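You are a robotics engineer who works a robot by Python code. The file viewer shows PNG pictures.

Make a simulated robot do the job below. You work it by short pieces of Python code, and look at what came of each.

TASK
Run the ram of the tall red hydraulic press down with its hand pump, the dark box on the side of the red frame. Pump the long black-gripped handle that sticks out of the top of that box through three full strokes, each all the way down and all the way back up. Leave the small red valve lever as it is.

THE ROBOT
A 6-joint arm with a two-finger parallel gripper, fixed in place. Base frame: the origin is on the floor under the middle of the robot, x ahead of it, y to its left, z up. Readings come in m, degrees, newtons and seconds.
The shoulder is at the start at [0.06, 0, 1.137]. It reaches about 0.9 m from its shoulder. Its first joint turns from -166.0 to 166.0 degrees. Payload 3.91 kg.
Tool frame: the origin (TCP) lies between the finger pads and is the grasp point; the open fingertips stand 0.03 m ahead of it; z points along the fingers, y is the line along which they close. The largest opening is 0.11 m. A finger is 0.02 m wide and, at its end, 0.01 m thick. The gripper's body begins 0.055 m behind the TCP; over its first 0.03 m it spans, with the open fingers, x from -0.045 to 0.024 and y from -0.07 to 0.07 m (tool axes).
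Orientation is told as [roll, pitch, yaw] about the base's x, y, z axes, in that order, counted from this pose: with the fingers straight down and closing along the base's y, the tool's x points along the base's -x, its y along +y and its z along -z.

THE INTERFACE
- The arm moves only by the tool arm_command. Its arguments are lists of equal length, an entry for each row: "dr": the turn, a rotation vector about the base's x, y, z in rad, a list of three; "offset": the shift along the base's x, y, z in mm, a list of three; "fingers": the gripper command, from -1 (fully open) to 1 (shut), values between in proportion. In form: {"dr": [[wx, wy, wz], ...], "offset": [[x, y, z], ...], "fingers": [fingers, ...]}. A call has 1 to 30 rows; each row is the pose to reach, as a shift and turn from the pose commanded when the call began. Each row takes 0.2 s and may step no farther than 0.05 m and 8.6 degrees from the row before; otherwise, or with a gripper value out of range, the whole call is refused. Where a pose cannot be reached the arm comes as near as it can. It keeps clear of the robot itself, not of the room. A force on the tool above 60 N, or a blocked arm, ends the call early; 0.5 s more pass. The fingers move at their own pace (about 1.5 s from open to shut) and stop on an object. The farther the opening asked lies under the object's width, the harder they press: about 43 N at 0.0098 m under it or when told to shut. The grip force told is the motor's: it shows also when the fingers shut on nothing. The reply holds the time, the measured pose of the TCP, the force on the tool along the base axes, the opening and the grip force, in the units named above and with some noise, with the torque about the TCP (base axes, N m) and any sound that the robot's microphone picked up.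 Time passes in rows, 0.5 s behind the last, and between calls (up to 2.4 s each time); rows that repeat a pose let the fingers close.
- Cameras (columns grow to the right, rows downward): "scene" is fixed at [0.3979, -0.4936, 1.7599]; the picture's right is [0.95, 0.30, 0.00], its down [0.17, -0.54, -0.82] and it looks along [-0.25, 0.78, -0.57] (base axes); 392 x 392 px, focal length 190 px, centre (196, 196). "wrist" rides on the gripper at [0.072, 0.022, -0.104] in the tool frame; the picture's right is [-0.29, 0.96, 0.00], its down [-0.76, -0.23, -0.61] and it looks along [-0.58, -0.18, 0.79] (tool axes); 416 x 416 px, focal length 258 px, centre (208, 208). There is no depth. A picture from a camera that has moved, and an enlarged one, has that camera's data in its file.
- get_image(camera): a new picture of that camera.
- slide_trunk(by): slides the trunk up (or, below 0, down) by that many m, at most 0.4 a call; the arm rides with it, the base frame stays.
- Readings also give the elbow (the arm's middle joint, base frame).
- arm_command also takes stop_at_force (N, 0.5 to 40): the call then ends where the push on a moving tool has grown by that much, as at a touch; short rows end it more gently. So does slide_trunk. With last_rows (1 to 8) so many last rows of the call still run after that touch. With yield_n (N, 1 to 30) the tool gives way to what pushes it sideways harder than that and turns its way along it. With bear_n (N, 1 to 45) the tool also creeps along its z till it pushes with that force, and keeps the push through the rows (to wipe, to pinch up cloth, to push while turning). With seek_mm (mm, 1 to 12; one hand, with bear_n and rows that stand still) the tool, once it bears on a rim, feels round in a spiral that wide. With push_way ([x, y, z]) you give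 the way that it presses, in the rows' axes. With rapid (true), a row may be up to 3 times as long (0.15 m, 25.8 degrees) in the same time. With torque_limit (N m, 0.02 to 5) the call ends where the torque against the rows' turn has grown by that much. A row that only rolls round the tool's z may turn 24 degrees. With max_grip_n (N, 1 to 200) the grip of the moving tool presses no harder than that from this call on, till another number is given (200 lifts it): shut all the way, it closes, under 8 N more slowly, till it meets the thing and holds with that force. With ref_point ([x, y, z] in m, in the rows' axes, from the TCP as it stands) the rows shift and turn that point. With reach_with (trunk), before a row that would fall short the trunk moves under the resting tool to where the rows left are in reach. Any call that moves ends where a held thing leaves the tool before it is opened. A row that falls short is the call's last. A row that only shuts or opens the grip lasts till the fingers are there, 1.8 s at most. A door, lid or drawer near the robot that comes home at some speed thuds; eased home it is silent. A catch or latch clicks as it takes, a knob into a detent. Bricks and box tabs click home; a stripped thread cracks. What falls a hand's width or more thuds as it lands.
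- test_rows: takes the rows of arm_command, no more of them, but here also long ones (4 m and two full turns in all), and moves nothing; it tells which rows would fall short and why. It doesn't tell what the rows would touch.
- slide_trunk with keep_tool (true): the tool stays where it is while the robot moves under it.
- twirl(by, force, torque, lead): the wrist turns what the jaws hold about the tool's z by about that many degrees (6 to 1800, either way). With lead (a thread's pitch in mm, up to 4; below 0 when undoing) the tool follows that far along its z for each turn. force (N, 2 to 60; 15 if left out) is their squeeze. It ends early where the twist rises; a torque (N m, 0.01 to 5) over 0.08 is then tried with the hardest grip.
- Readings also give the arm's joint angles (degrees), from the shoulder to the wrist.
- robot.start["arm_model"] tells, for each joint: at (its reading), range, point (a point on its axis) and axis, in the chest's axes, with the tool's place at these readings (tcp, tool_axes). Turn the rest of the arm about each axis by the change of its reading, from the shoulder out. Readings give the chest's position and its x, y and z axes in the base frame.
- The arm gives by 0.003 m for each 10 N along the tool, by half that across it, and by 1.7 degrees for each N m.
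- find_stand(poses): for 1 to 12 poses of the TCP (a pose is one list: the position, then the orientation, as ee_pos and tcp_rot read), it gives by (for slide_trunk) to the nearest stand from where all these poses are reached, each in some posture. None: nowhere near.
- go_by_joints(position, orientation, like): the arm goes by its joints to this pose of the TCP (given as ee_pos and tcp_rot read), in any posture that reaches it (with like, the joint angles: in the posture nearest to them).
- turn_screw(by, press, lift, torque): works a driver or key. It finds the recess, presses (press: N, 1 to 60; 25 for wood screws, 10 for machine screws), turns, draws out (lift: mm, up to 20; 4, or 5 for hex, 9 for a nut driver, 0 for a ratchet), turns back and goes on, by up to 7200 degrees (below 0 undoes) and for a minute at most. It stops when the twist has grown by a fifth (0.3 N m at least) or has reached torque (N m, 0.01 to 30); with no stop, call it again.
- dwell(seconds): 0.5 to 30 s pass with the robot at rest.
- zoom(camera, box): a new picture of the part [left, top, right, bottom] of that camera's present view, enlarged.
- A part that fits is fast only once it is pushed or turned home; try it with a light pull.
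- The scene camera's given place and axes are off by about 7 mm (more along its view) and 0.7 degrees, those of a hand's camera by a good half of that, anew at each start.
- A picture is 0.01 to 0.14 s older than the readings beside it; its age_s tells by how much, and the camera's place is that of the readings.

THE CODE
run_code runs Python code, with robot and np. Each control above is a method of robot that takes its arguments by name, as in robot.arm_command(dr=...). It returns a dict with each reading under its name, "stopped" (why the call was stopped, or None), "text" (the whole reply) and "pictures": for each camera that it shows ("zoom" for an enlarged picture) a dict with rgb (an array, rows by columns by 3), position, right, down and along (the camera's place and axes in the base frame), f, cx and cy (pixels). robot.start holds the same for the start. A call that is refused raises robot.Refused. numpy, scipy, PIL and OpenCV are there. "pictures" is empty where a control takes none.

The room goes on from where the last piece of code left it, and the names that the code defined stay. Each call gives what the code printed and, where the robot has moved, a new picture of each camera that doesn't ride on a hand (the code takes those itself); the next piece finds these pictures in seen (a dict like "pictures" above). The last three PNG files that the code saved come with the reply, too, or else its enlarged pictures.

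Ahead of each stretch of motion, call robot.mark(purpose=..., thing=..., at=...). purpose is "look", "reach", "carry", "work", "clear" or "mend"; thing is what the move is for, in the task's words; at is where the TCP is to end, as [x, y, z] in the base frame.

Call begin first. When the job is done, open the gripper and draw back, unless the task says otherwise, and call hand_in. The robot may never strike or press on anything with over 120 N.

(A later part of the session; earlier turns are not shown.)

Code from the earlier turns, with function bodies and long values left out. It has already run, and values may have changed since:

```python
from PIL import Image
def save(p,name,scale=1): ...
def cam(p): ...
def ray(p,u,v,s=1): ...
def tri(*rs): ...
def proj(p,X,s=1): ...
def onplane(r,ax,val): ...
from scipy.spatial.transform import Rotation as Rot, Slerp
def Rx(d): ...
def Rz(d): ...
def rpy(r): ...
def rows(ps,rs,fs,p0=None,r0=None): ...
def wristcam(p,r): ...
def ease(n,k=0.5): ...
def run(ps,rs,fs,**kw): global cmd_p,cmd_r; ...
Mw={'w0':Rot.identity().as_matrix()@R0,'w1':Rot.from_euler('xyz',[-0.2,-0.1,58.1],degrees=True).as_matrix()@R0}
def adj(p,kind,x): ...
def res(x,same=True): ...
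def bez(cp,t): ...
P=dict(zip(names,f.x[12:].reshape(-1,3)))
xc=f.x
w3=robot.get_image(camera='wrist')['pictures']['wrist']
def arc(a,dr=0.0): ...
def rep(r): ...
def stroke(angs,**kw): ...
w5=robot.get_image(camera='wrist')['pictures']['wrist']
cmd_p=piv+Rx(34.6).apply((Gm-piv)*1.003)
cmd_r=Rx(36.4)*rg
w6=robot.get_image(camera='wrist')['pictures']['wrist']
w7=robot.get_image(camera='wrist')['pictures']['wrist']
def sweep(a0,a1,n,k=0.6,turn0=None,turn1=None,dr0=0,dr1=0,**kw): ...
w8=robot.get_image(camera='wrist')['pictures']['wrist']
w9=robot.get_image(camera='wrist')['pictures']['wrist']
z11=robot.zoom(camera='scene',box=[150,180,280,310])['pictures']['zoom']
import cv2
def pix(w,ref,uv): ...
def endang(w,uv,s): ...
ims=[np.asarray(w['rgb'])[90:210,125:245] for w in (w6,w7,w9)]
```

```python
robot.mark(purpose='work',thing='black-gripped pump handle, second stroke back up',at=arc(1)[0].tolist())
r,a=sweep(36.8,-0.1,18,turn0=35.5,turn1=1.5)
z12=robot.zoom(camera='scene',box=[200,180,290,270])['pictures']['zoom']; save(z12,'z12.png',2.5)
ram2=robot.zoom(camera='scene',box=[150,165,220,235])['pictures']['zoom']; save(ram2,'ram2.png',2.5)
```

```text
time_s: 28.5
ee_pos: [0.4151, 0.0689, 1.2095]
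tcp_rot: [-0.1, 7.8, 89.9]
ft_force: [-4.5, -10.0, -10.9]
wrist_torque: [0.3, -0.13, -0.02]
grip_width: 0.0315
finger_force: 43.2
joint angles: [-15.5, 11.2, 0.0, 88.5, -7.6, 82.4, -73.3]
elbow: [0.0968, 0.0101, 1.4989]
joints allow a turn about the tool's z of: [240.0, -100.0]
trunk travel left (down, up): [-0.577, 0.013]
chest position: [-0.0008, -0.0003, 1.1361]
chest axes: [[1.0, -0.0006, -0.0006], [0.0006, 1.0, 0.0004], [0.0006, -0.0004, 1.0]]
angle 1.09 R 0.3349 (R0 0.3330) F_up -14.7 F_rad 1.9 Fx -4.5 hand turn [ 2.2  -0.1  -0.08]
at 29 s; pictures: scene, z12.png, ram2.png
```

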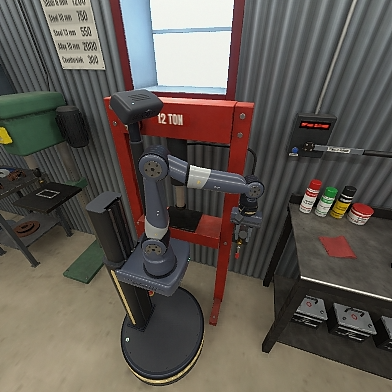

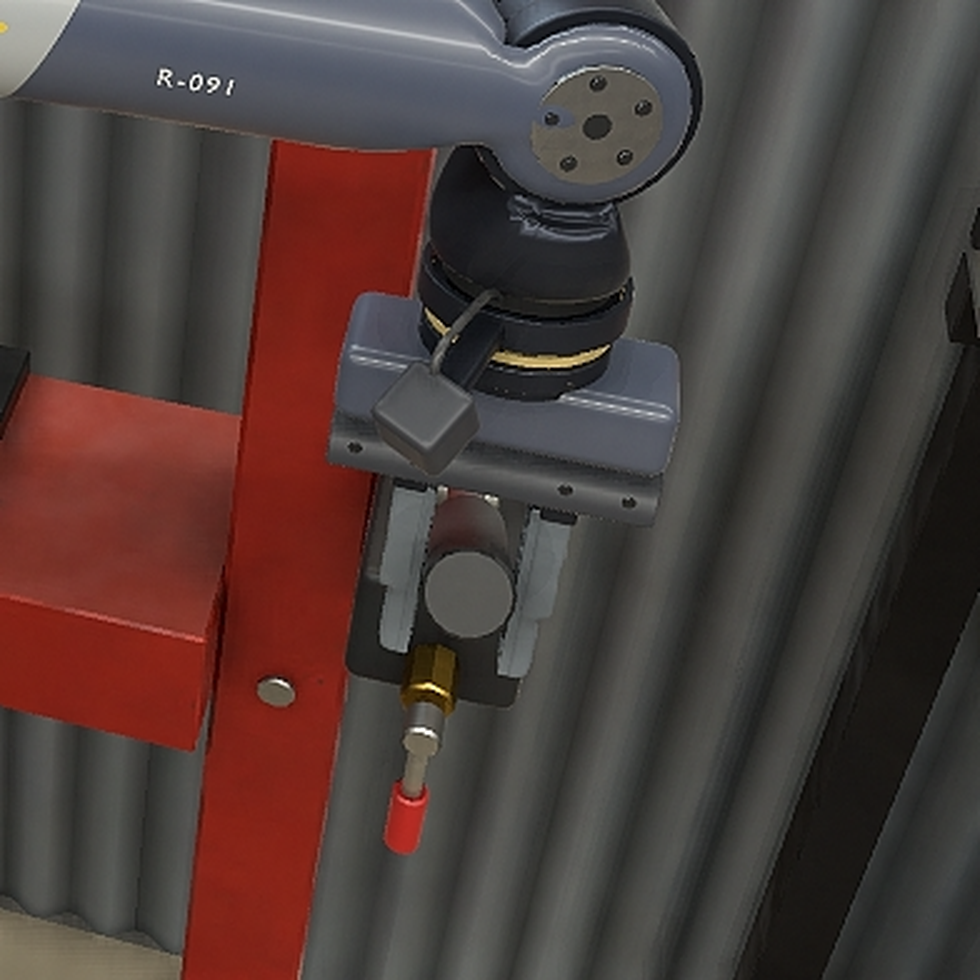

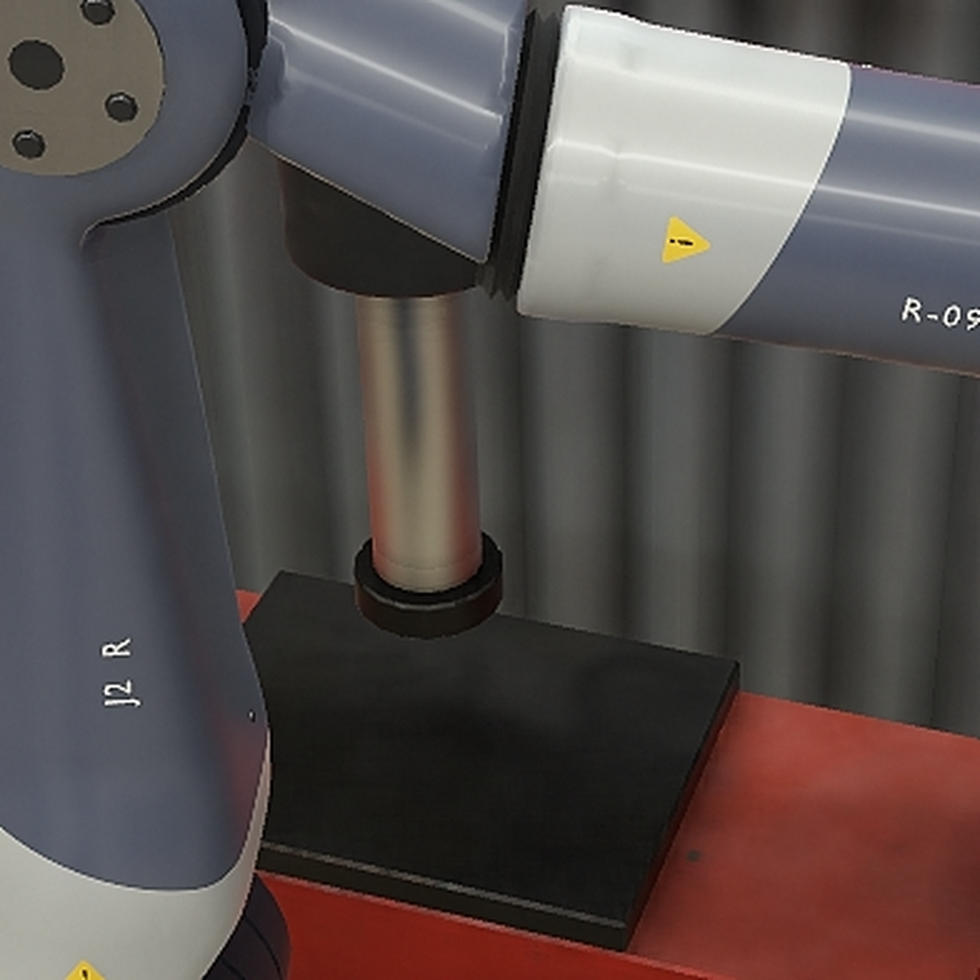

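```python
robot.mark(purpose='work',thing='black-gripped pump handle, third stroke down',at=arc(35)[0].tolist())
r,a=sweep(-0.1,37.0,20,turn0=1.5,turn1=35.5)
w10=robot.get_image(camera='wrist')['pictures']['wrist']; save(w10,'w10.png',2)
# slip check: the end cap in the hand picture against the second bottom
g=lambda w: cv2.cvtColor(np.asarray(w['rgb']).astype(np.uint8),cv2.COLOR_RGB2GRAY)
m=cv2.matchTemplate(g(w10)[100:220,125:245],g(w9)[110:205,135:238],cv2.TM_CCOEFF_NORMED)
_,sc,_,loc=cv2.minMaxLoc(m); sh=(loc[0]-10,loc[1]-10); print('shift',sh,sc)
an=endang(w10,(369+2*sh[0],307+2*sh[1]),2)[2]; print('handle elevation',an)
if r['stopped'] is None and a>34.8 and an<2.9:
    robot.mark(purpose='work',thing='black-gripped pump handle, third stroke back up',at=arc(1)[0].tolist())
    r,a=sweep(37.0,0.1,18,turn0=35.5,turn1=1.5)
    z13=robot.zoom(camera='scene',box=[200,180,290,270])['pictures']['zoom']; save(z13,'z13.png',2.5)
    ram3=robot.zoom(camera='scene',box=[150,165,220,235])['pictures']['zoom']; save(ram3,'ram3.png',2.5)
```

```text
time_s: 32.9
ee_pos: [0.4159, 0.0078, 1.0224]
tcp_rot: [-0.5, -25.9, 90.3]
ft_force: [-4.1, -1.5, 18.9]
wrist_torque: [0.09, -0.19, 0.02]
grip_width: 0.0315
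finger_force: 43.3
joint angles: [13.0, 29.2, 0.0, 106.7, 31.7, 54.4, -124.2]
elbow: [0.2084, -0.0318, 1.4689]
joints allow a turn about the tool's z of: [290.0, -40.0]
trunk travel left (down, up): [-0.577, 0.013]
chest position: [-0.0003, 0.001, 1.1364]
chest axes: [[1.0, 0.0001, 0.0006], [-0.0001, 1.0, -0.0002], [-0.0006, 0.0002, 1.0]]
angle 35.24 R 0.3352 (R0 0.3330) F_up 18.9 F_rad 1.8 Fx -4.1 hand turn [35.9  -0.41  0.22]
shift (1, 2) 0.9488605260848999
handle elevation 2.42
time_s: 36.8
ee_pos: [0.415, 0.0692, 1.2098]
tcp_rot: [-0.1, 7.8, 89.9]
ft_force: [-2.6, -8.5, -13.7]
wrist_torque: [0.34, -0.11, 0.07]
grip_width: 0.0315
finger_force: 43.6
joint angles: [-15.5, 11.1, 0.0, 88.6, -7.6, 82.3, -73.4]
elbow: [0.0989, 0.0084, 1.4993]
joints allow a turn about the tool's z of: [240.0, -100.0]
trunk travel left (down, up): [-0.577, 0.013]
chest position: [0.0012, -0.0015, 1.1367]
chest axes: [[1.0, -0.0008, -0.0007], [0.0008, 1.0, 0.0004], [0.0007, -0.0004, 1.0]]
angle 1.02 R 0.3349 (R0 0.3330) F_up -16.1 F_rad -0.9 Fx -2.6 hand turn [ 2.2  -0.1  -0.08]
at 37 s; pictures: scene, w10.png, z13.png, ram3.png
```

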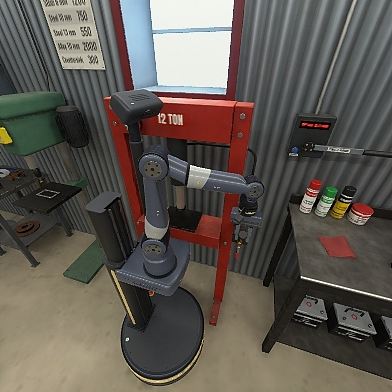

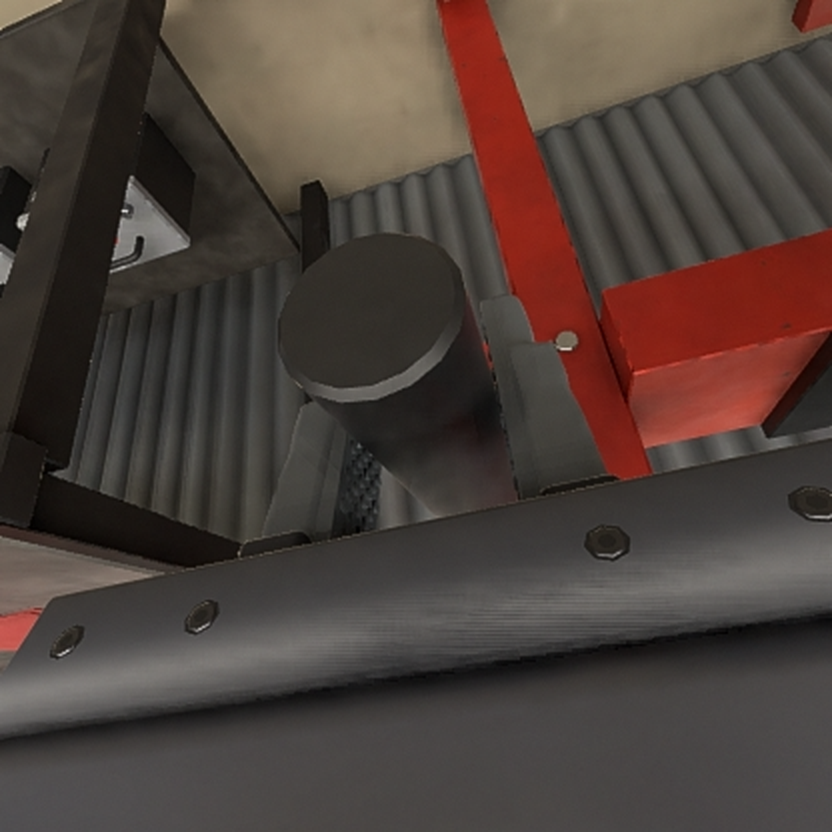

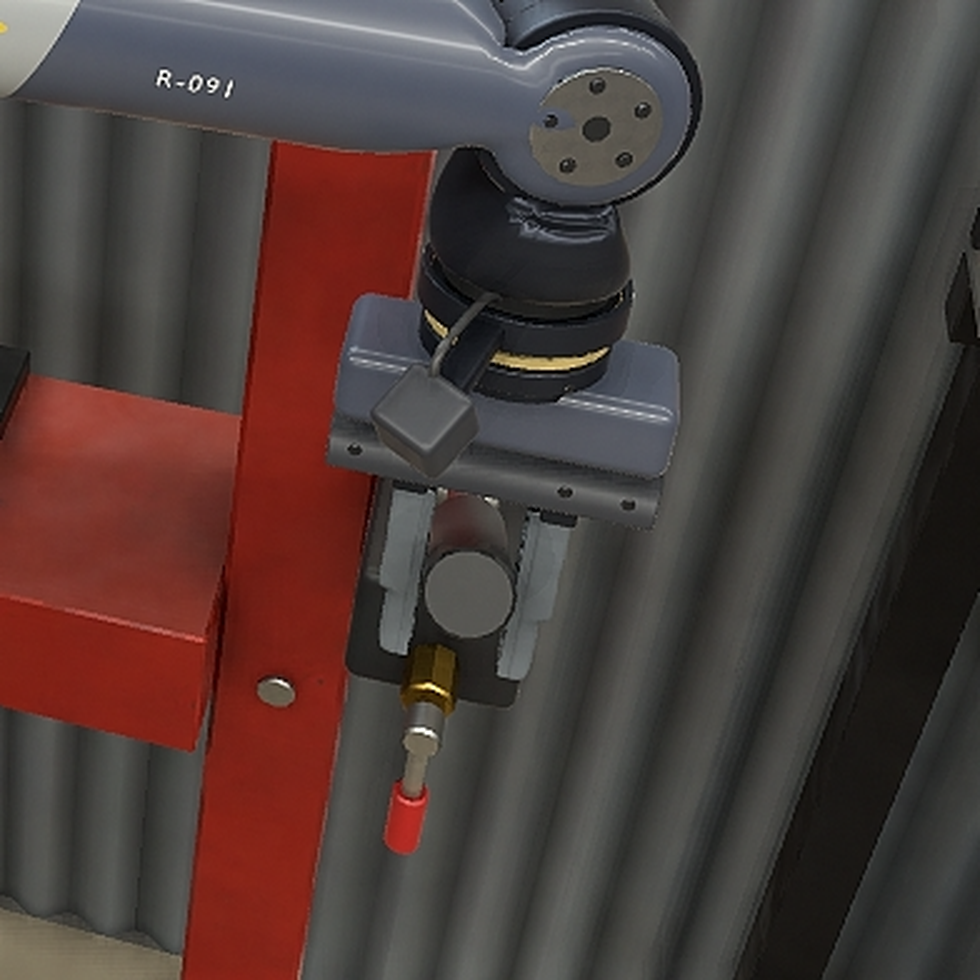

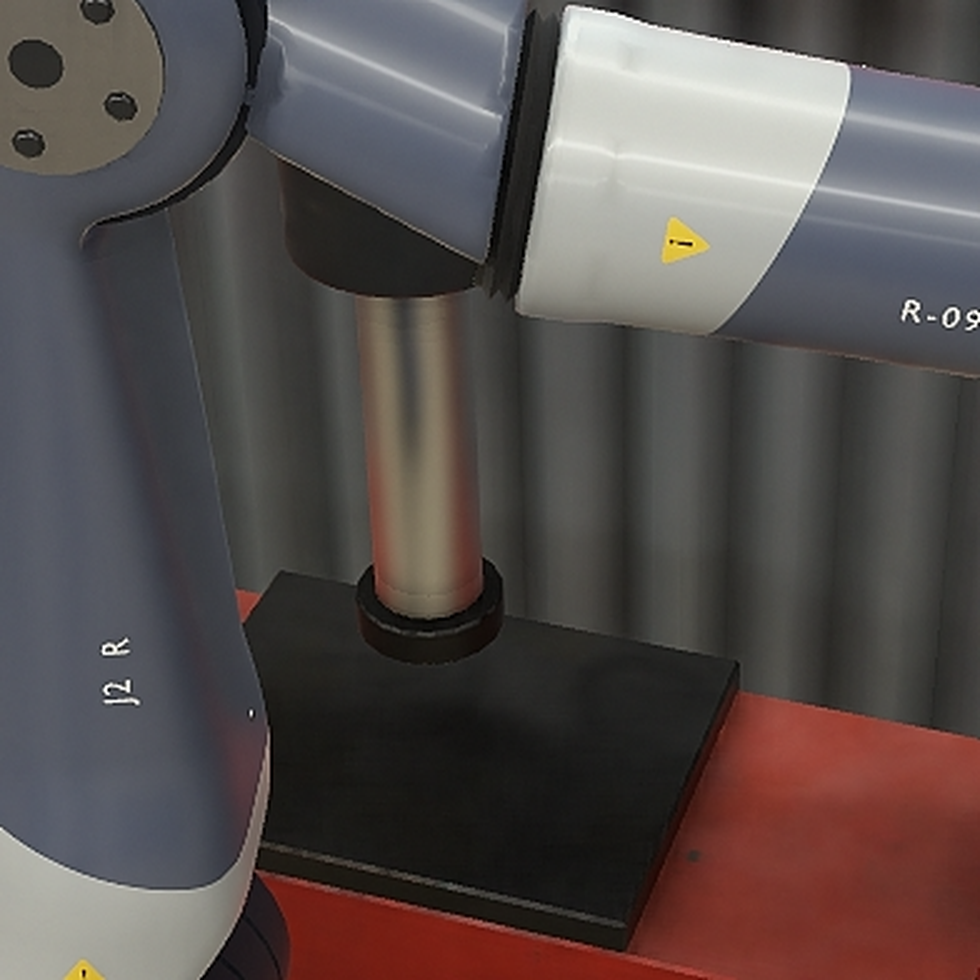

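```python
p0=cmd_p.copy(); E=np.array([0.40,0.01,1.36])
robot.mark(purpose='clear',thing='black-gripped pump handle',at=E.tolist())
e=ease(9,0.7)
ps=[p0]+[bez([p0,p0+[0,0.012,0.11],E],t) for t in e]
sl=Slerp([0,1],Rot.concatenate([cmd_r,Rz(90)]))
rs=[cmd_r]+[sl(t) for t in e]
r=run(ps,rs,[0.05]+[-1]*9)
z14=robot.zoom(camera='scene',box=[200,180,290,270])['pictures']['zoom']; save(z14,'z14.png',2.5)
ram4=robot.zoom(camera='scene',box=[150,165,220,235])['pictures']['zoom']; save(ram4,'ram4.png',2.5)
w11=robot.get_image(camera='wrist')['pictures']['wrist']; save(w11,'w11.png',2)
```

```text
time_s: 40.9
ee_pos: [0.4005, 0.0093, 1.3635]
tcp_rot: [0.0, 0.2, 90.1]
ft_force: [0.2, 0.1, 0.9]
wrist_torque: [0.0, 0.03, 0.02]
grip_width: 0.1098
finger_force: 0.0
joint angles: [-1.4, 6.1, 0.0, 67.5, -0.1, 106.4, -88.7]
elbow: [0.0687, -0.001, 1.5]
joints allow a turn about the tool's z of: [260.0, -80.0]
trunk travel left (down, up): [-0.577, 0.013]
chest position: [-0.0001, 0.0011, 1.1375]
chest axes: [[1.0, 0.0, -0.0002], [0.0, 1.0, -0.0004], [0.0002, 0.0004, 1.0]]
at 41 s; pictures: scene, z14.png, ram4.png, w11.png
```

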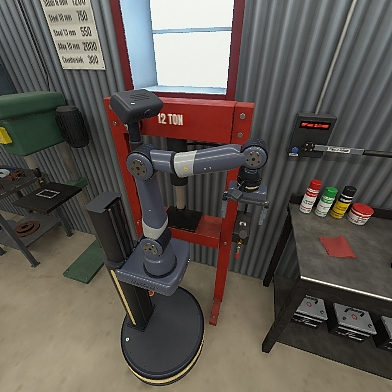

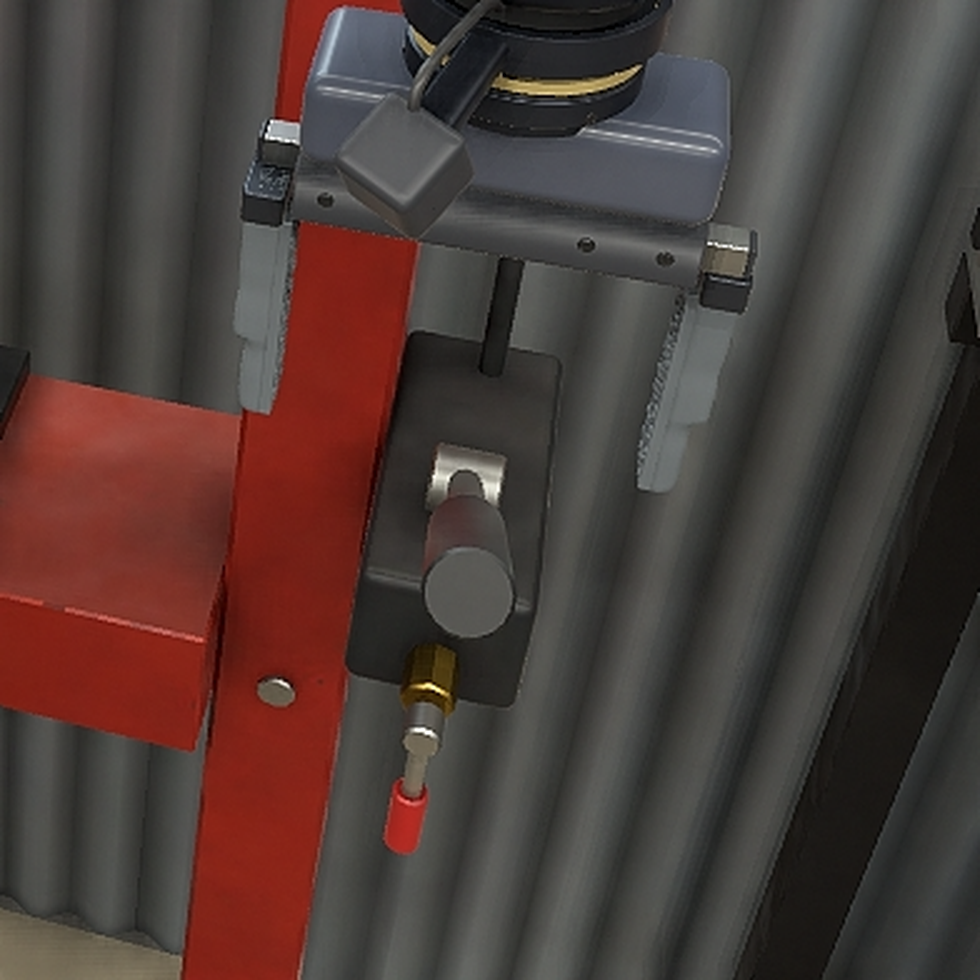

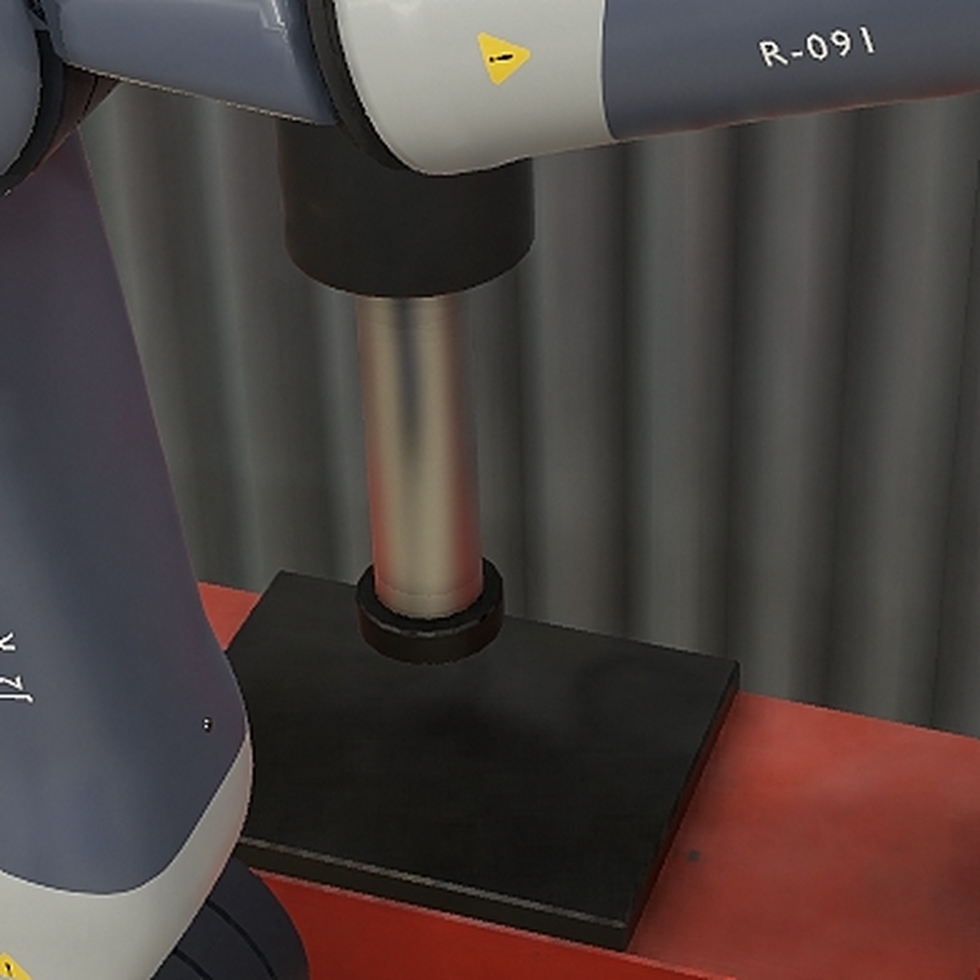

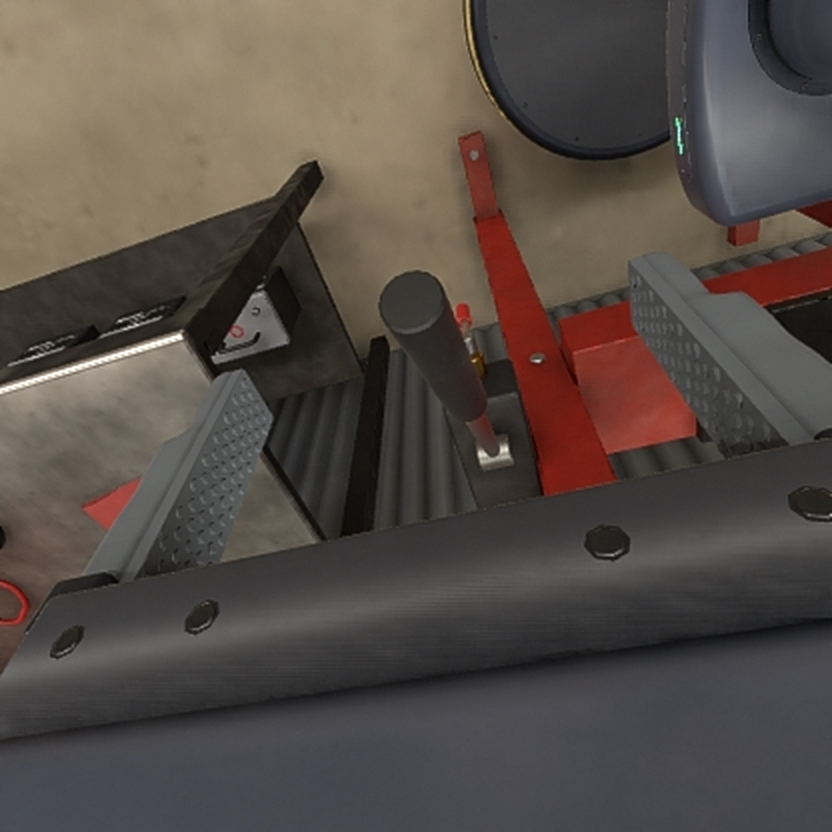

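Request:
hand_in()

```text
Handed in.
```

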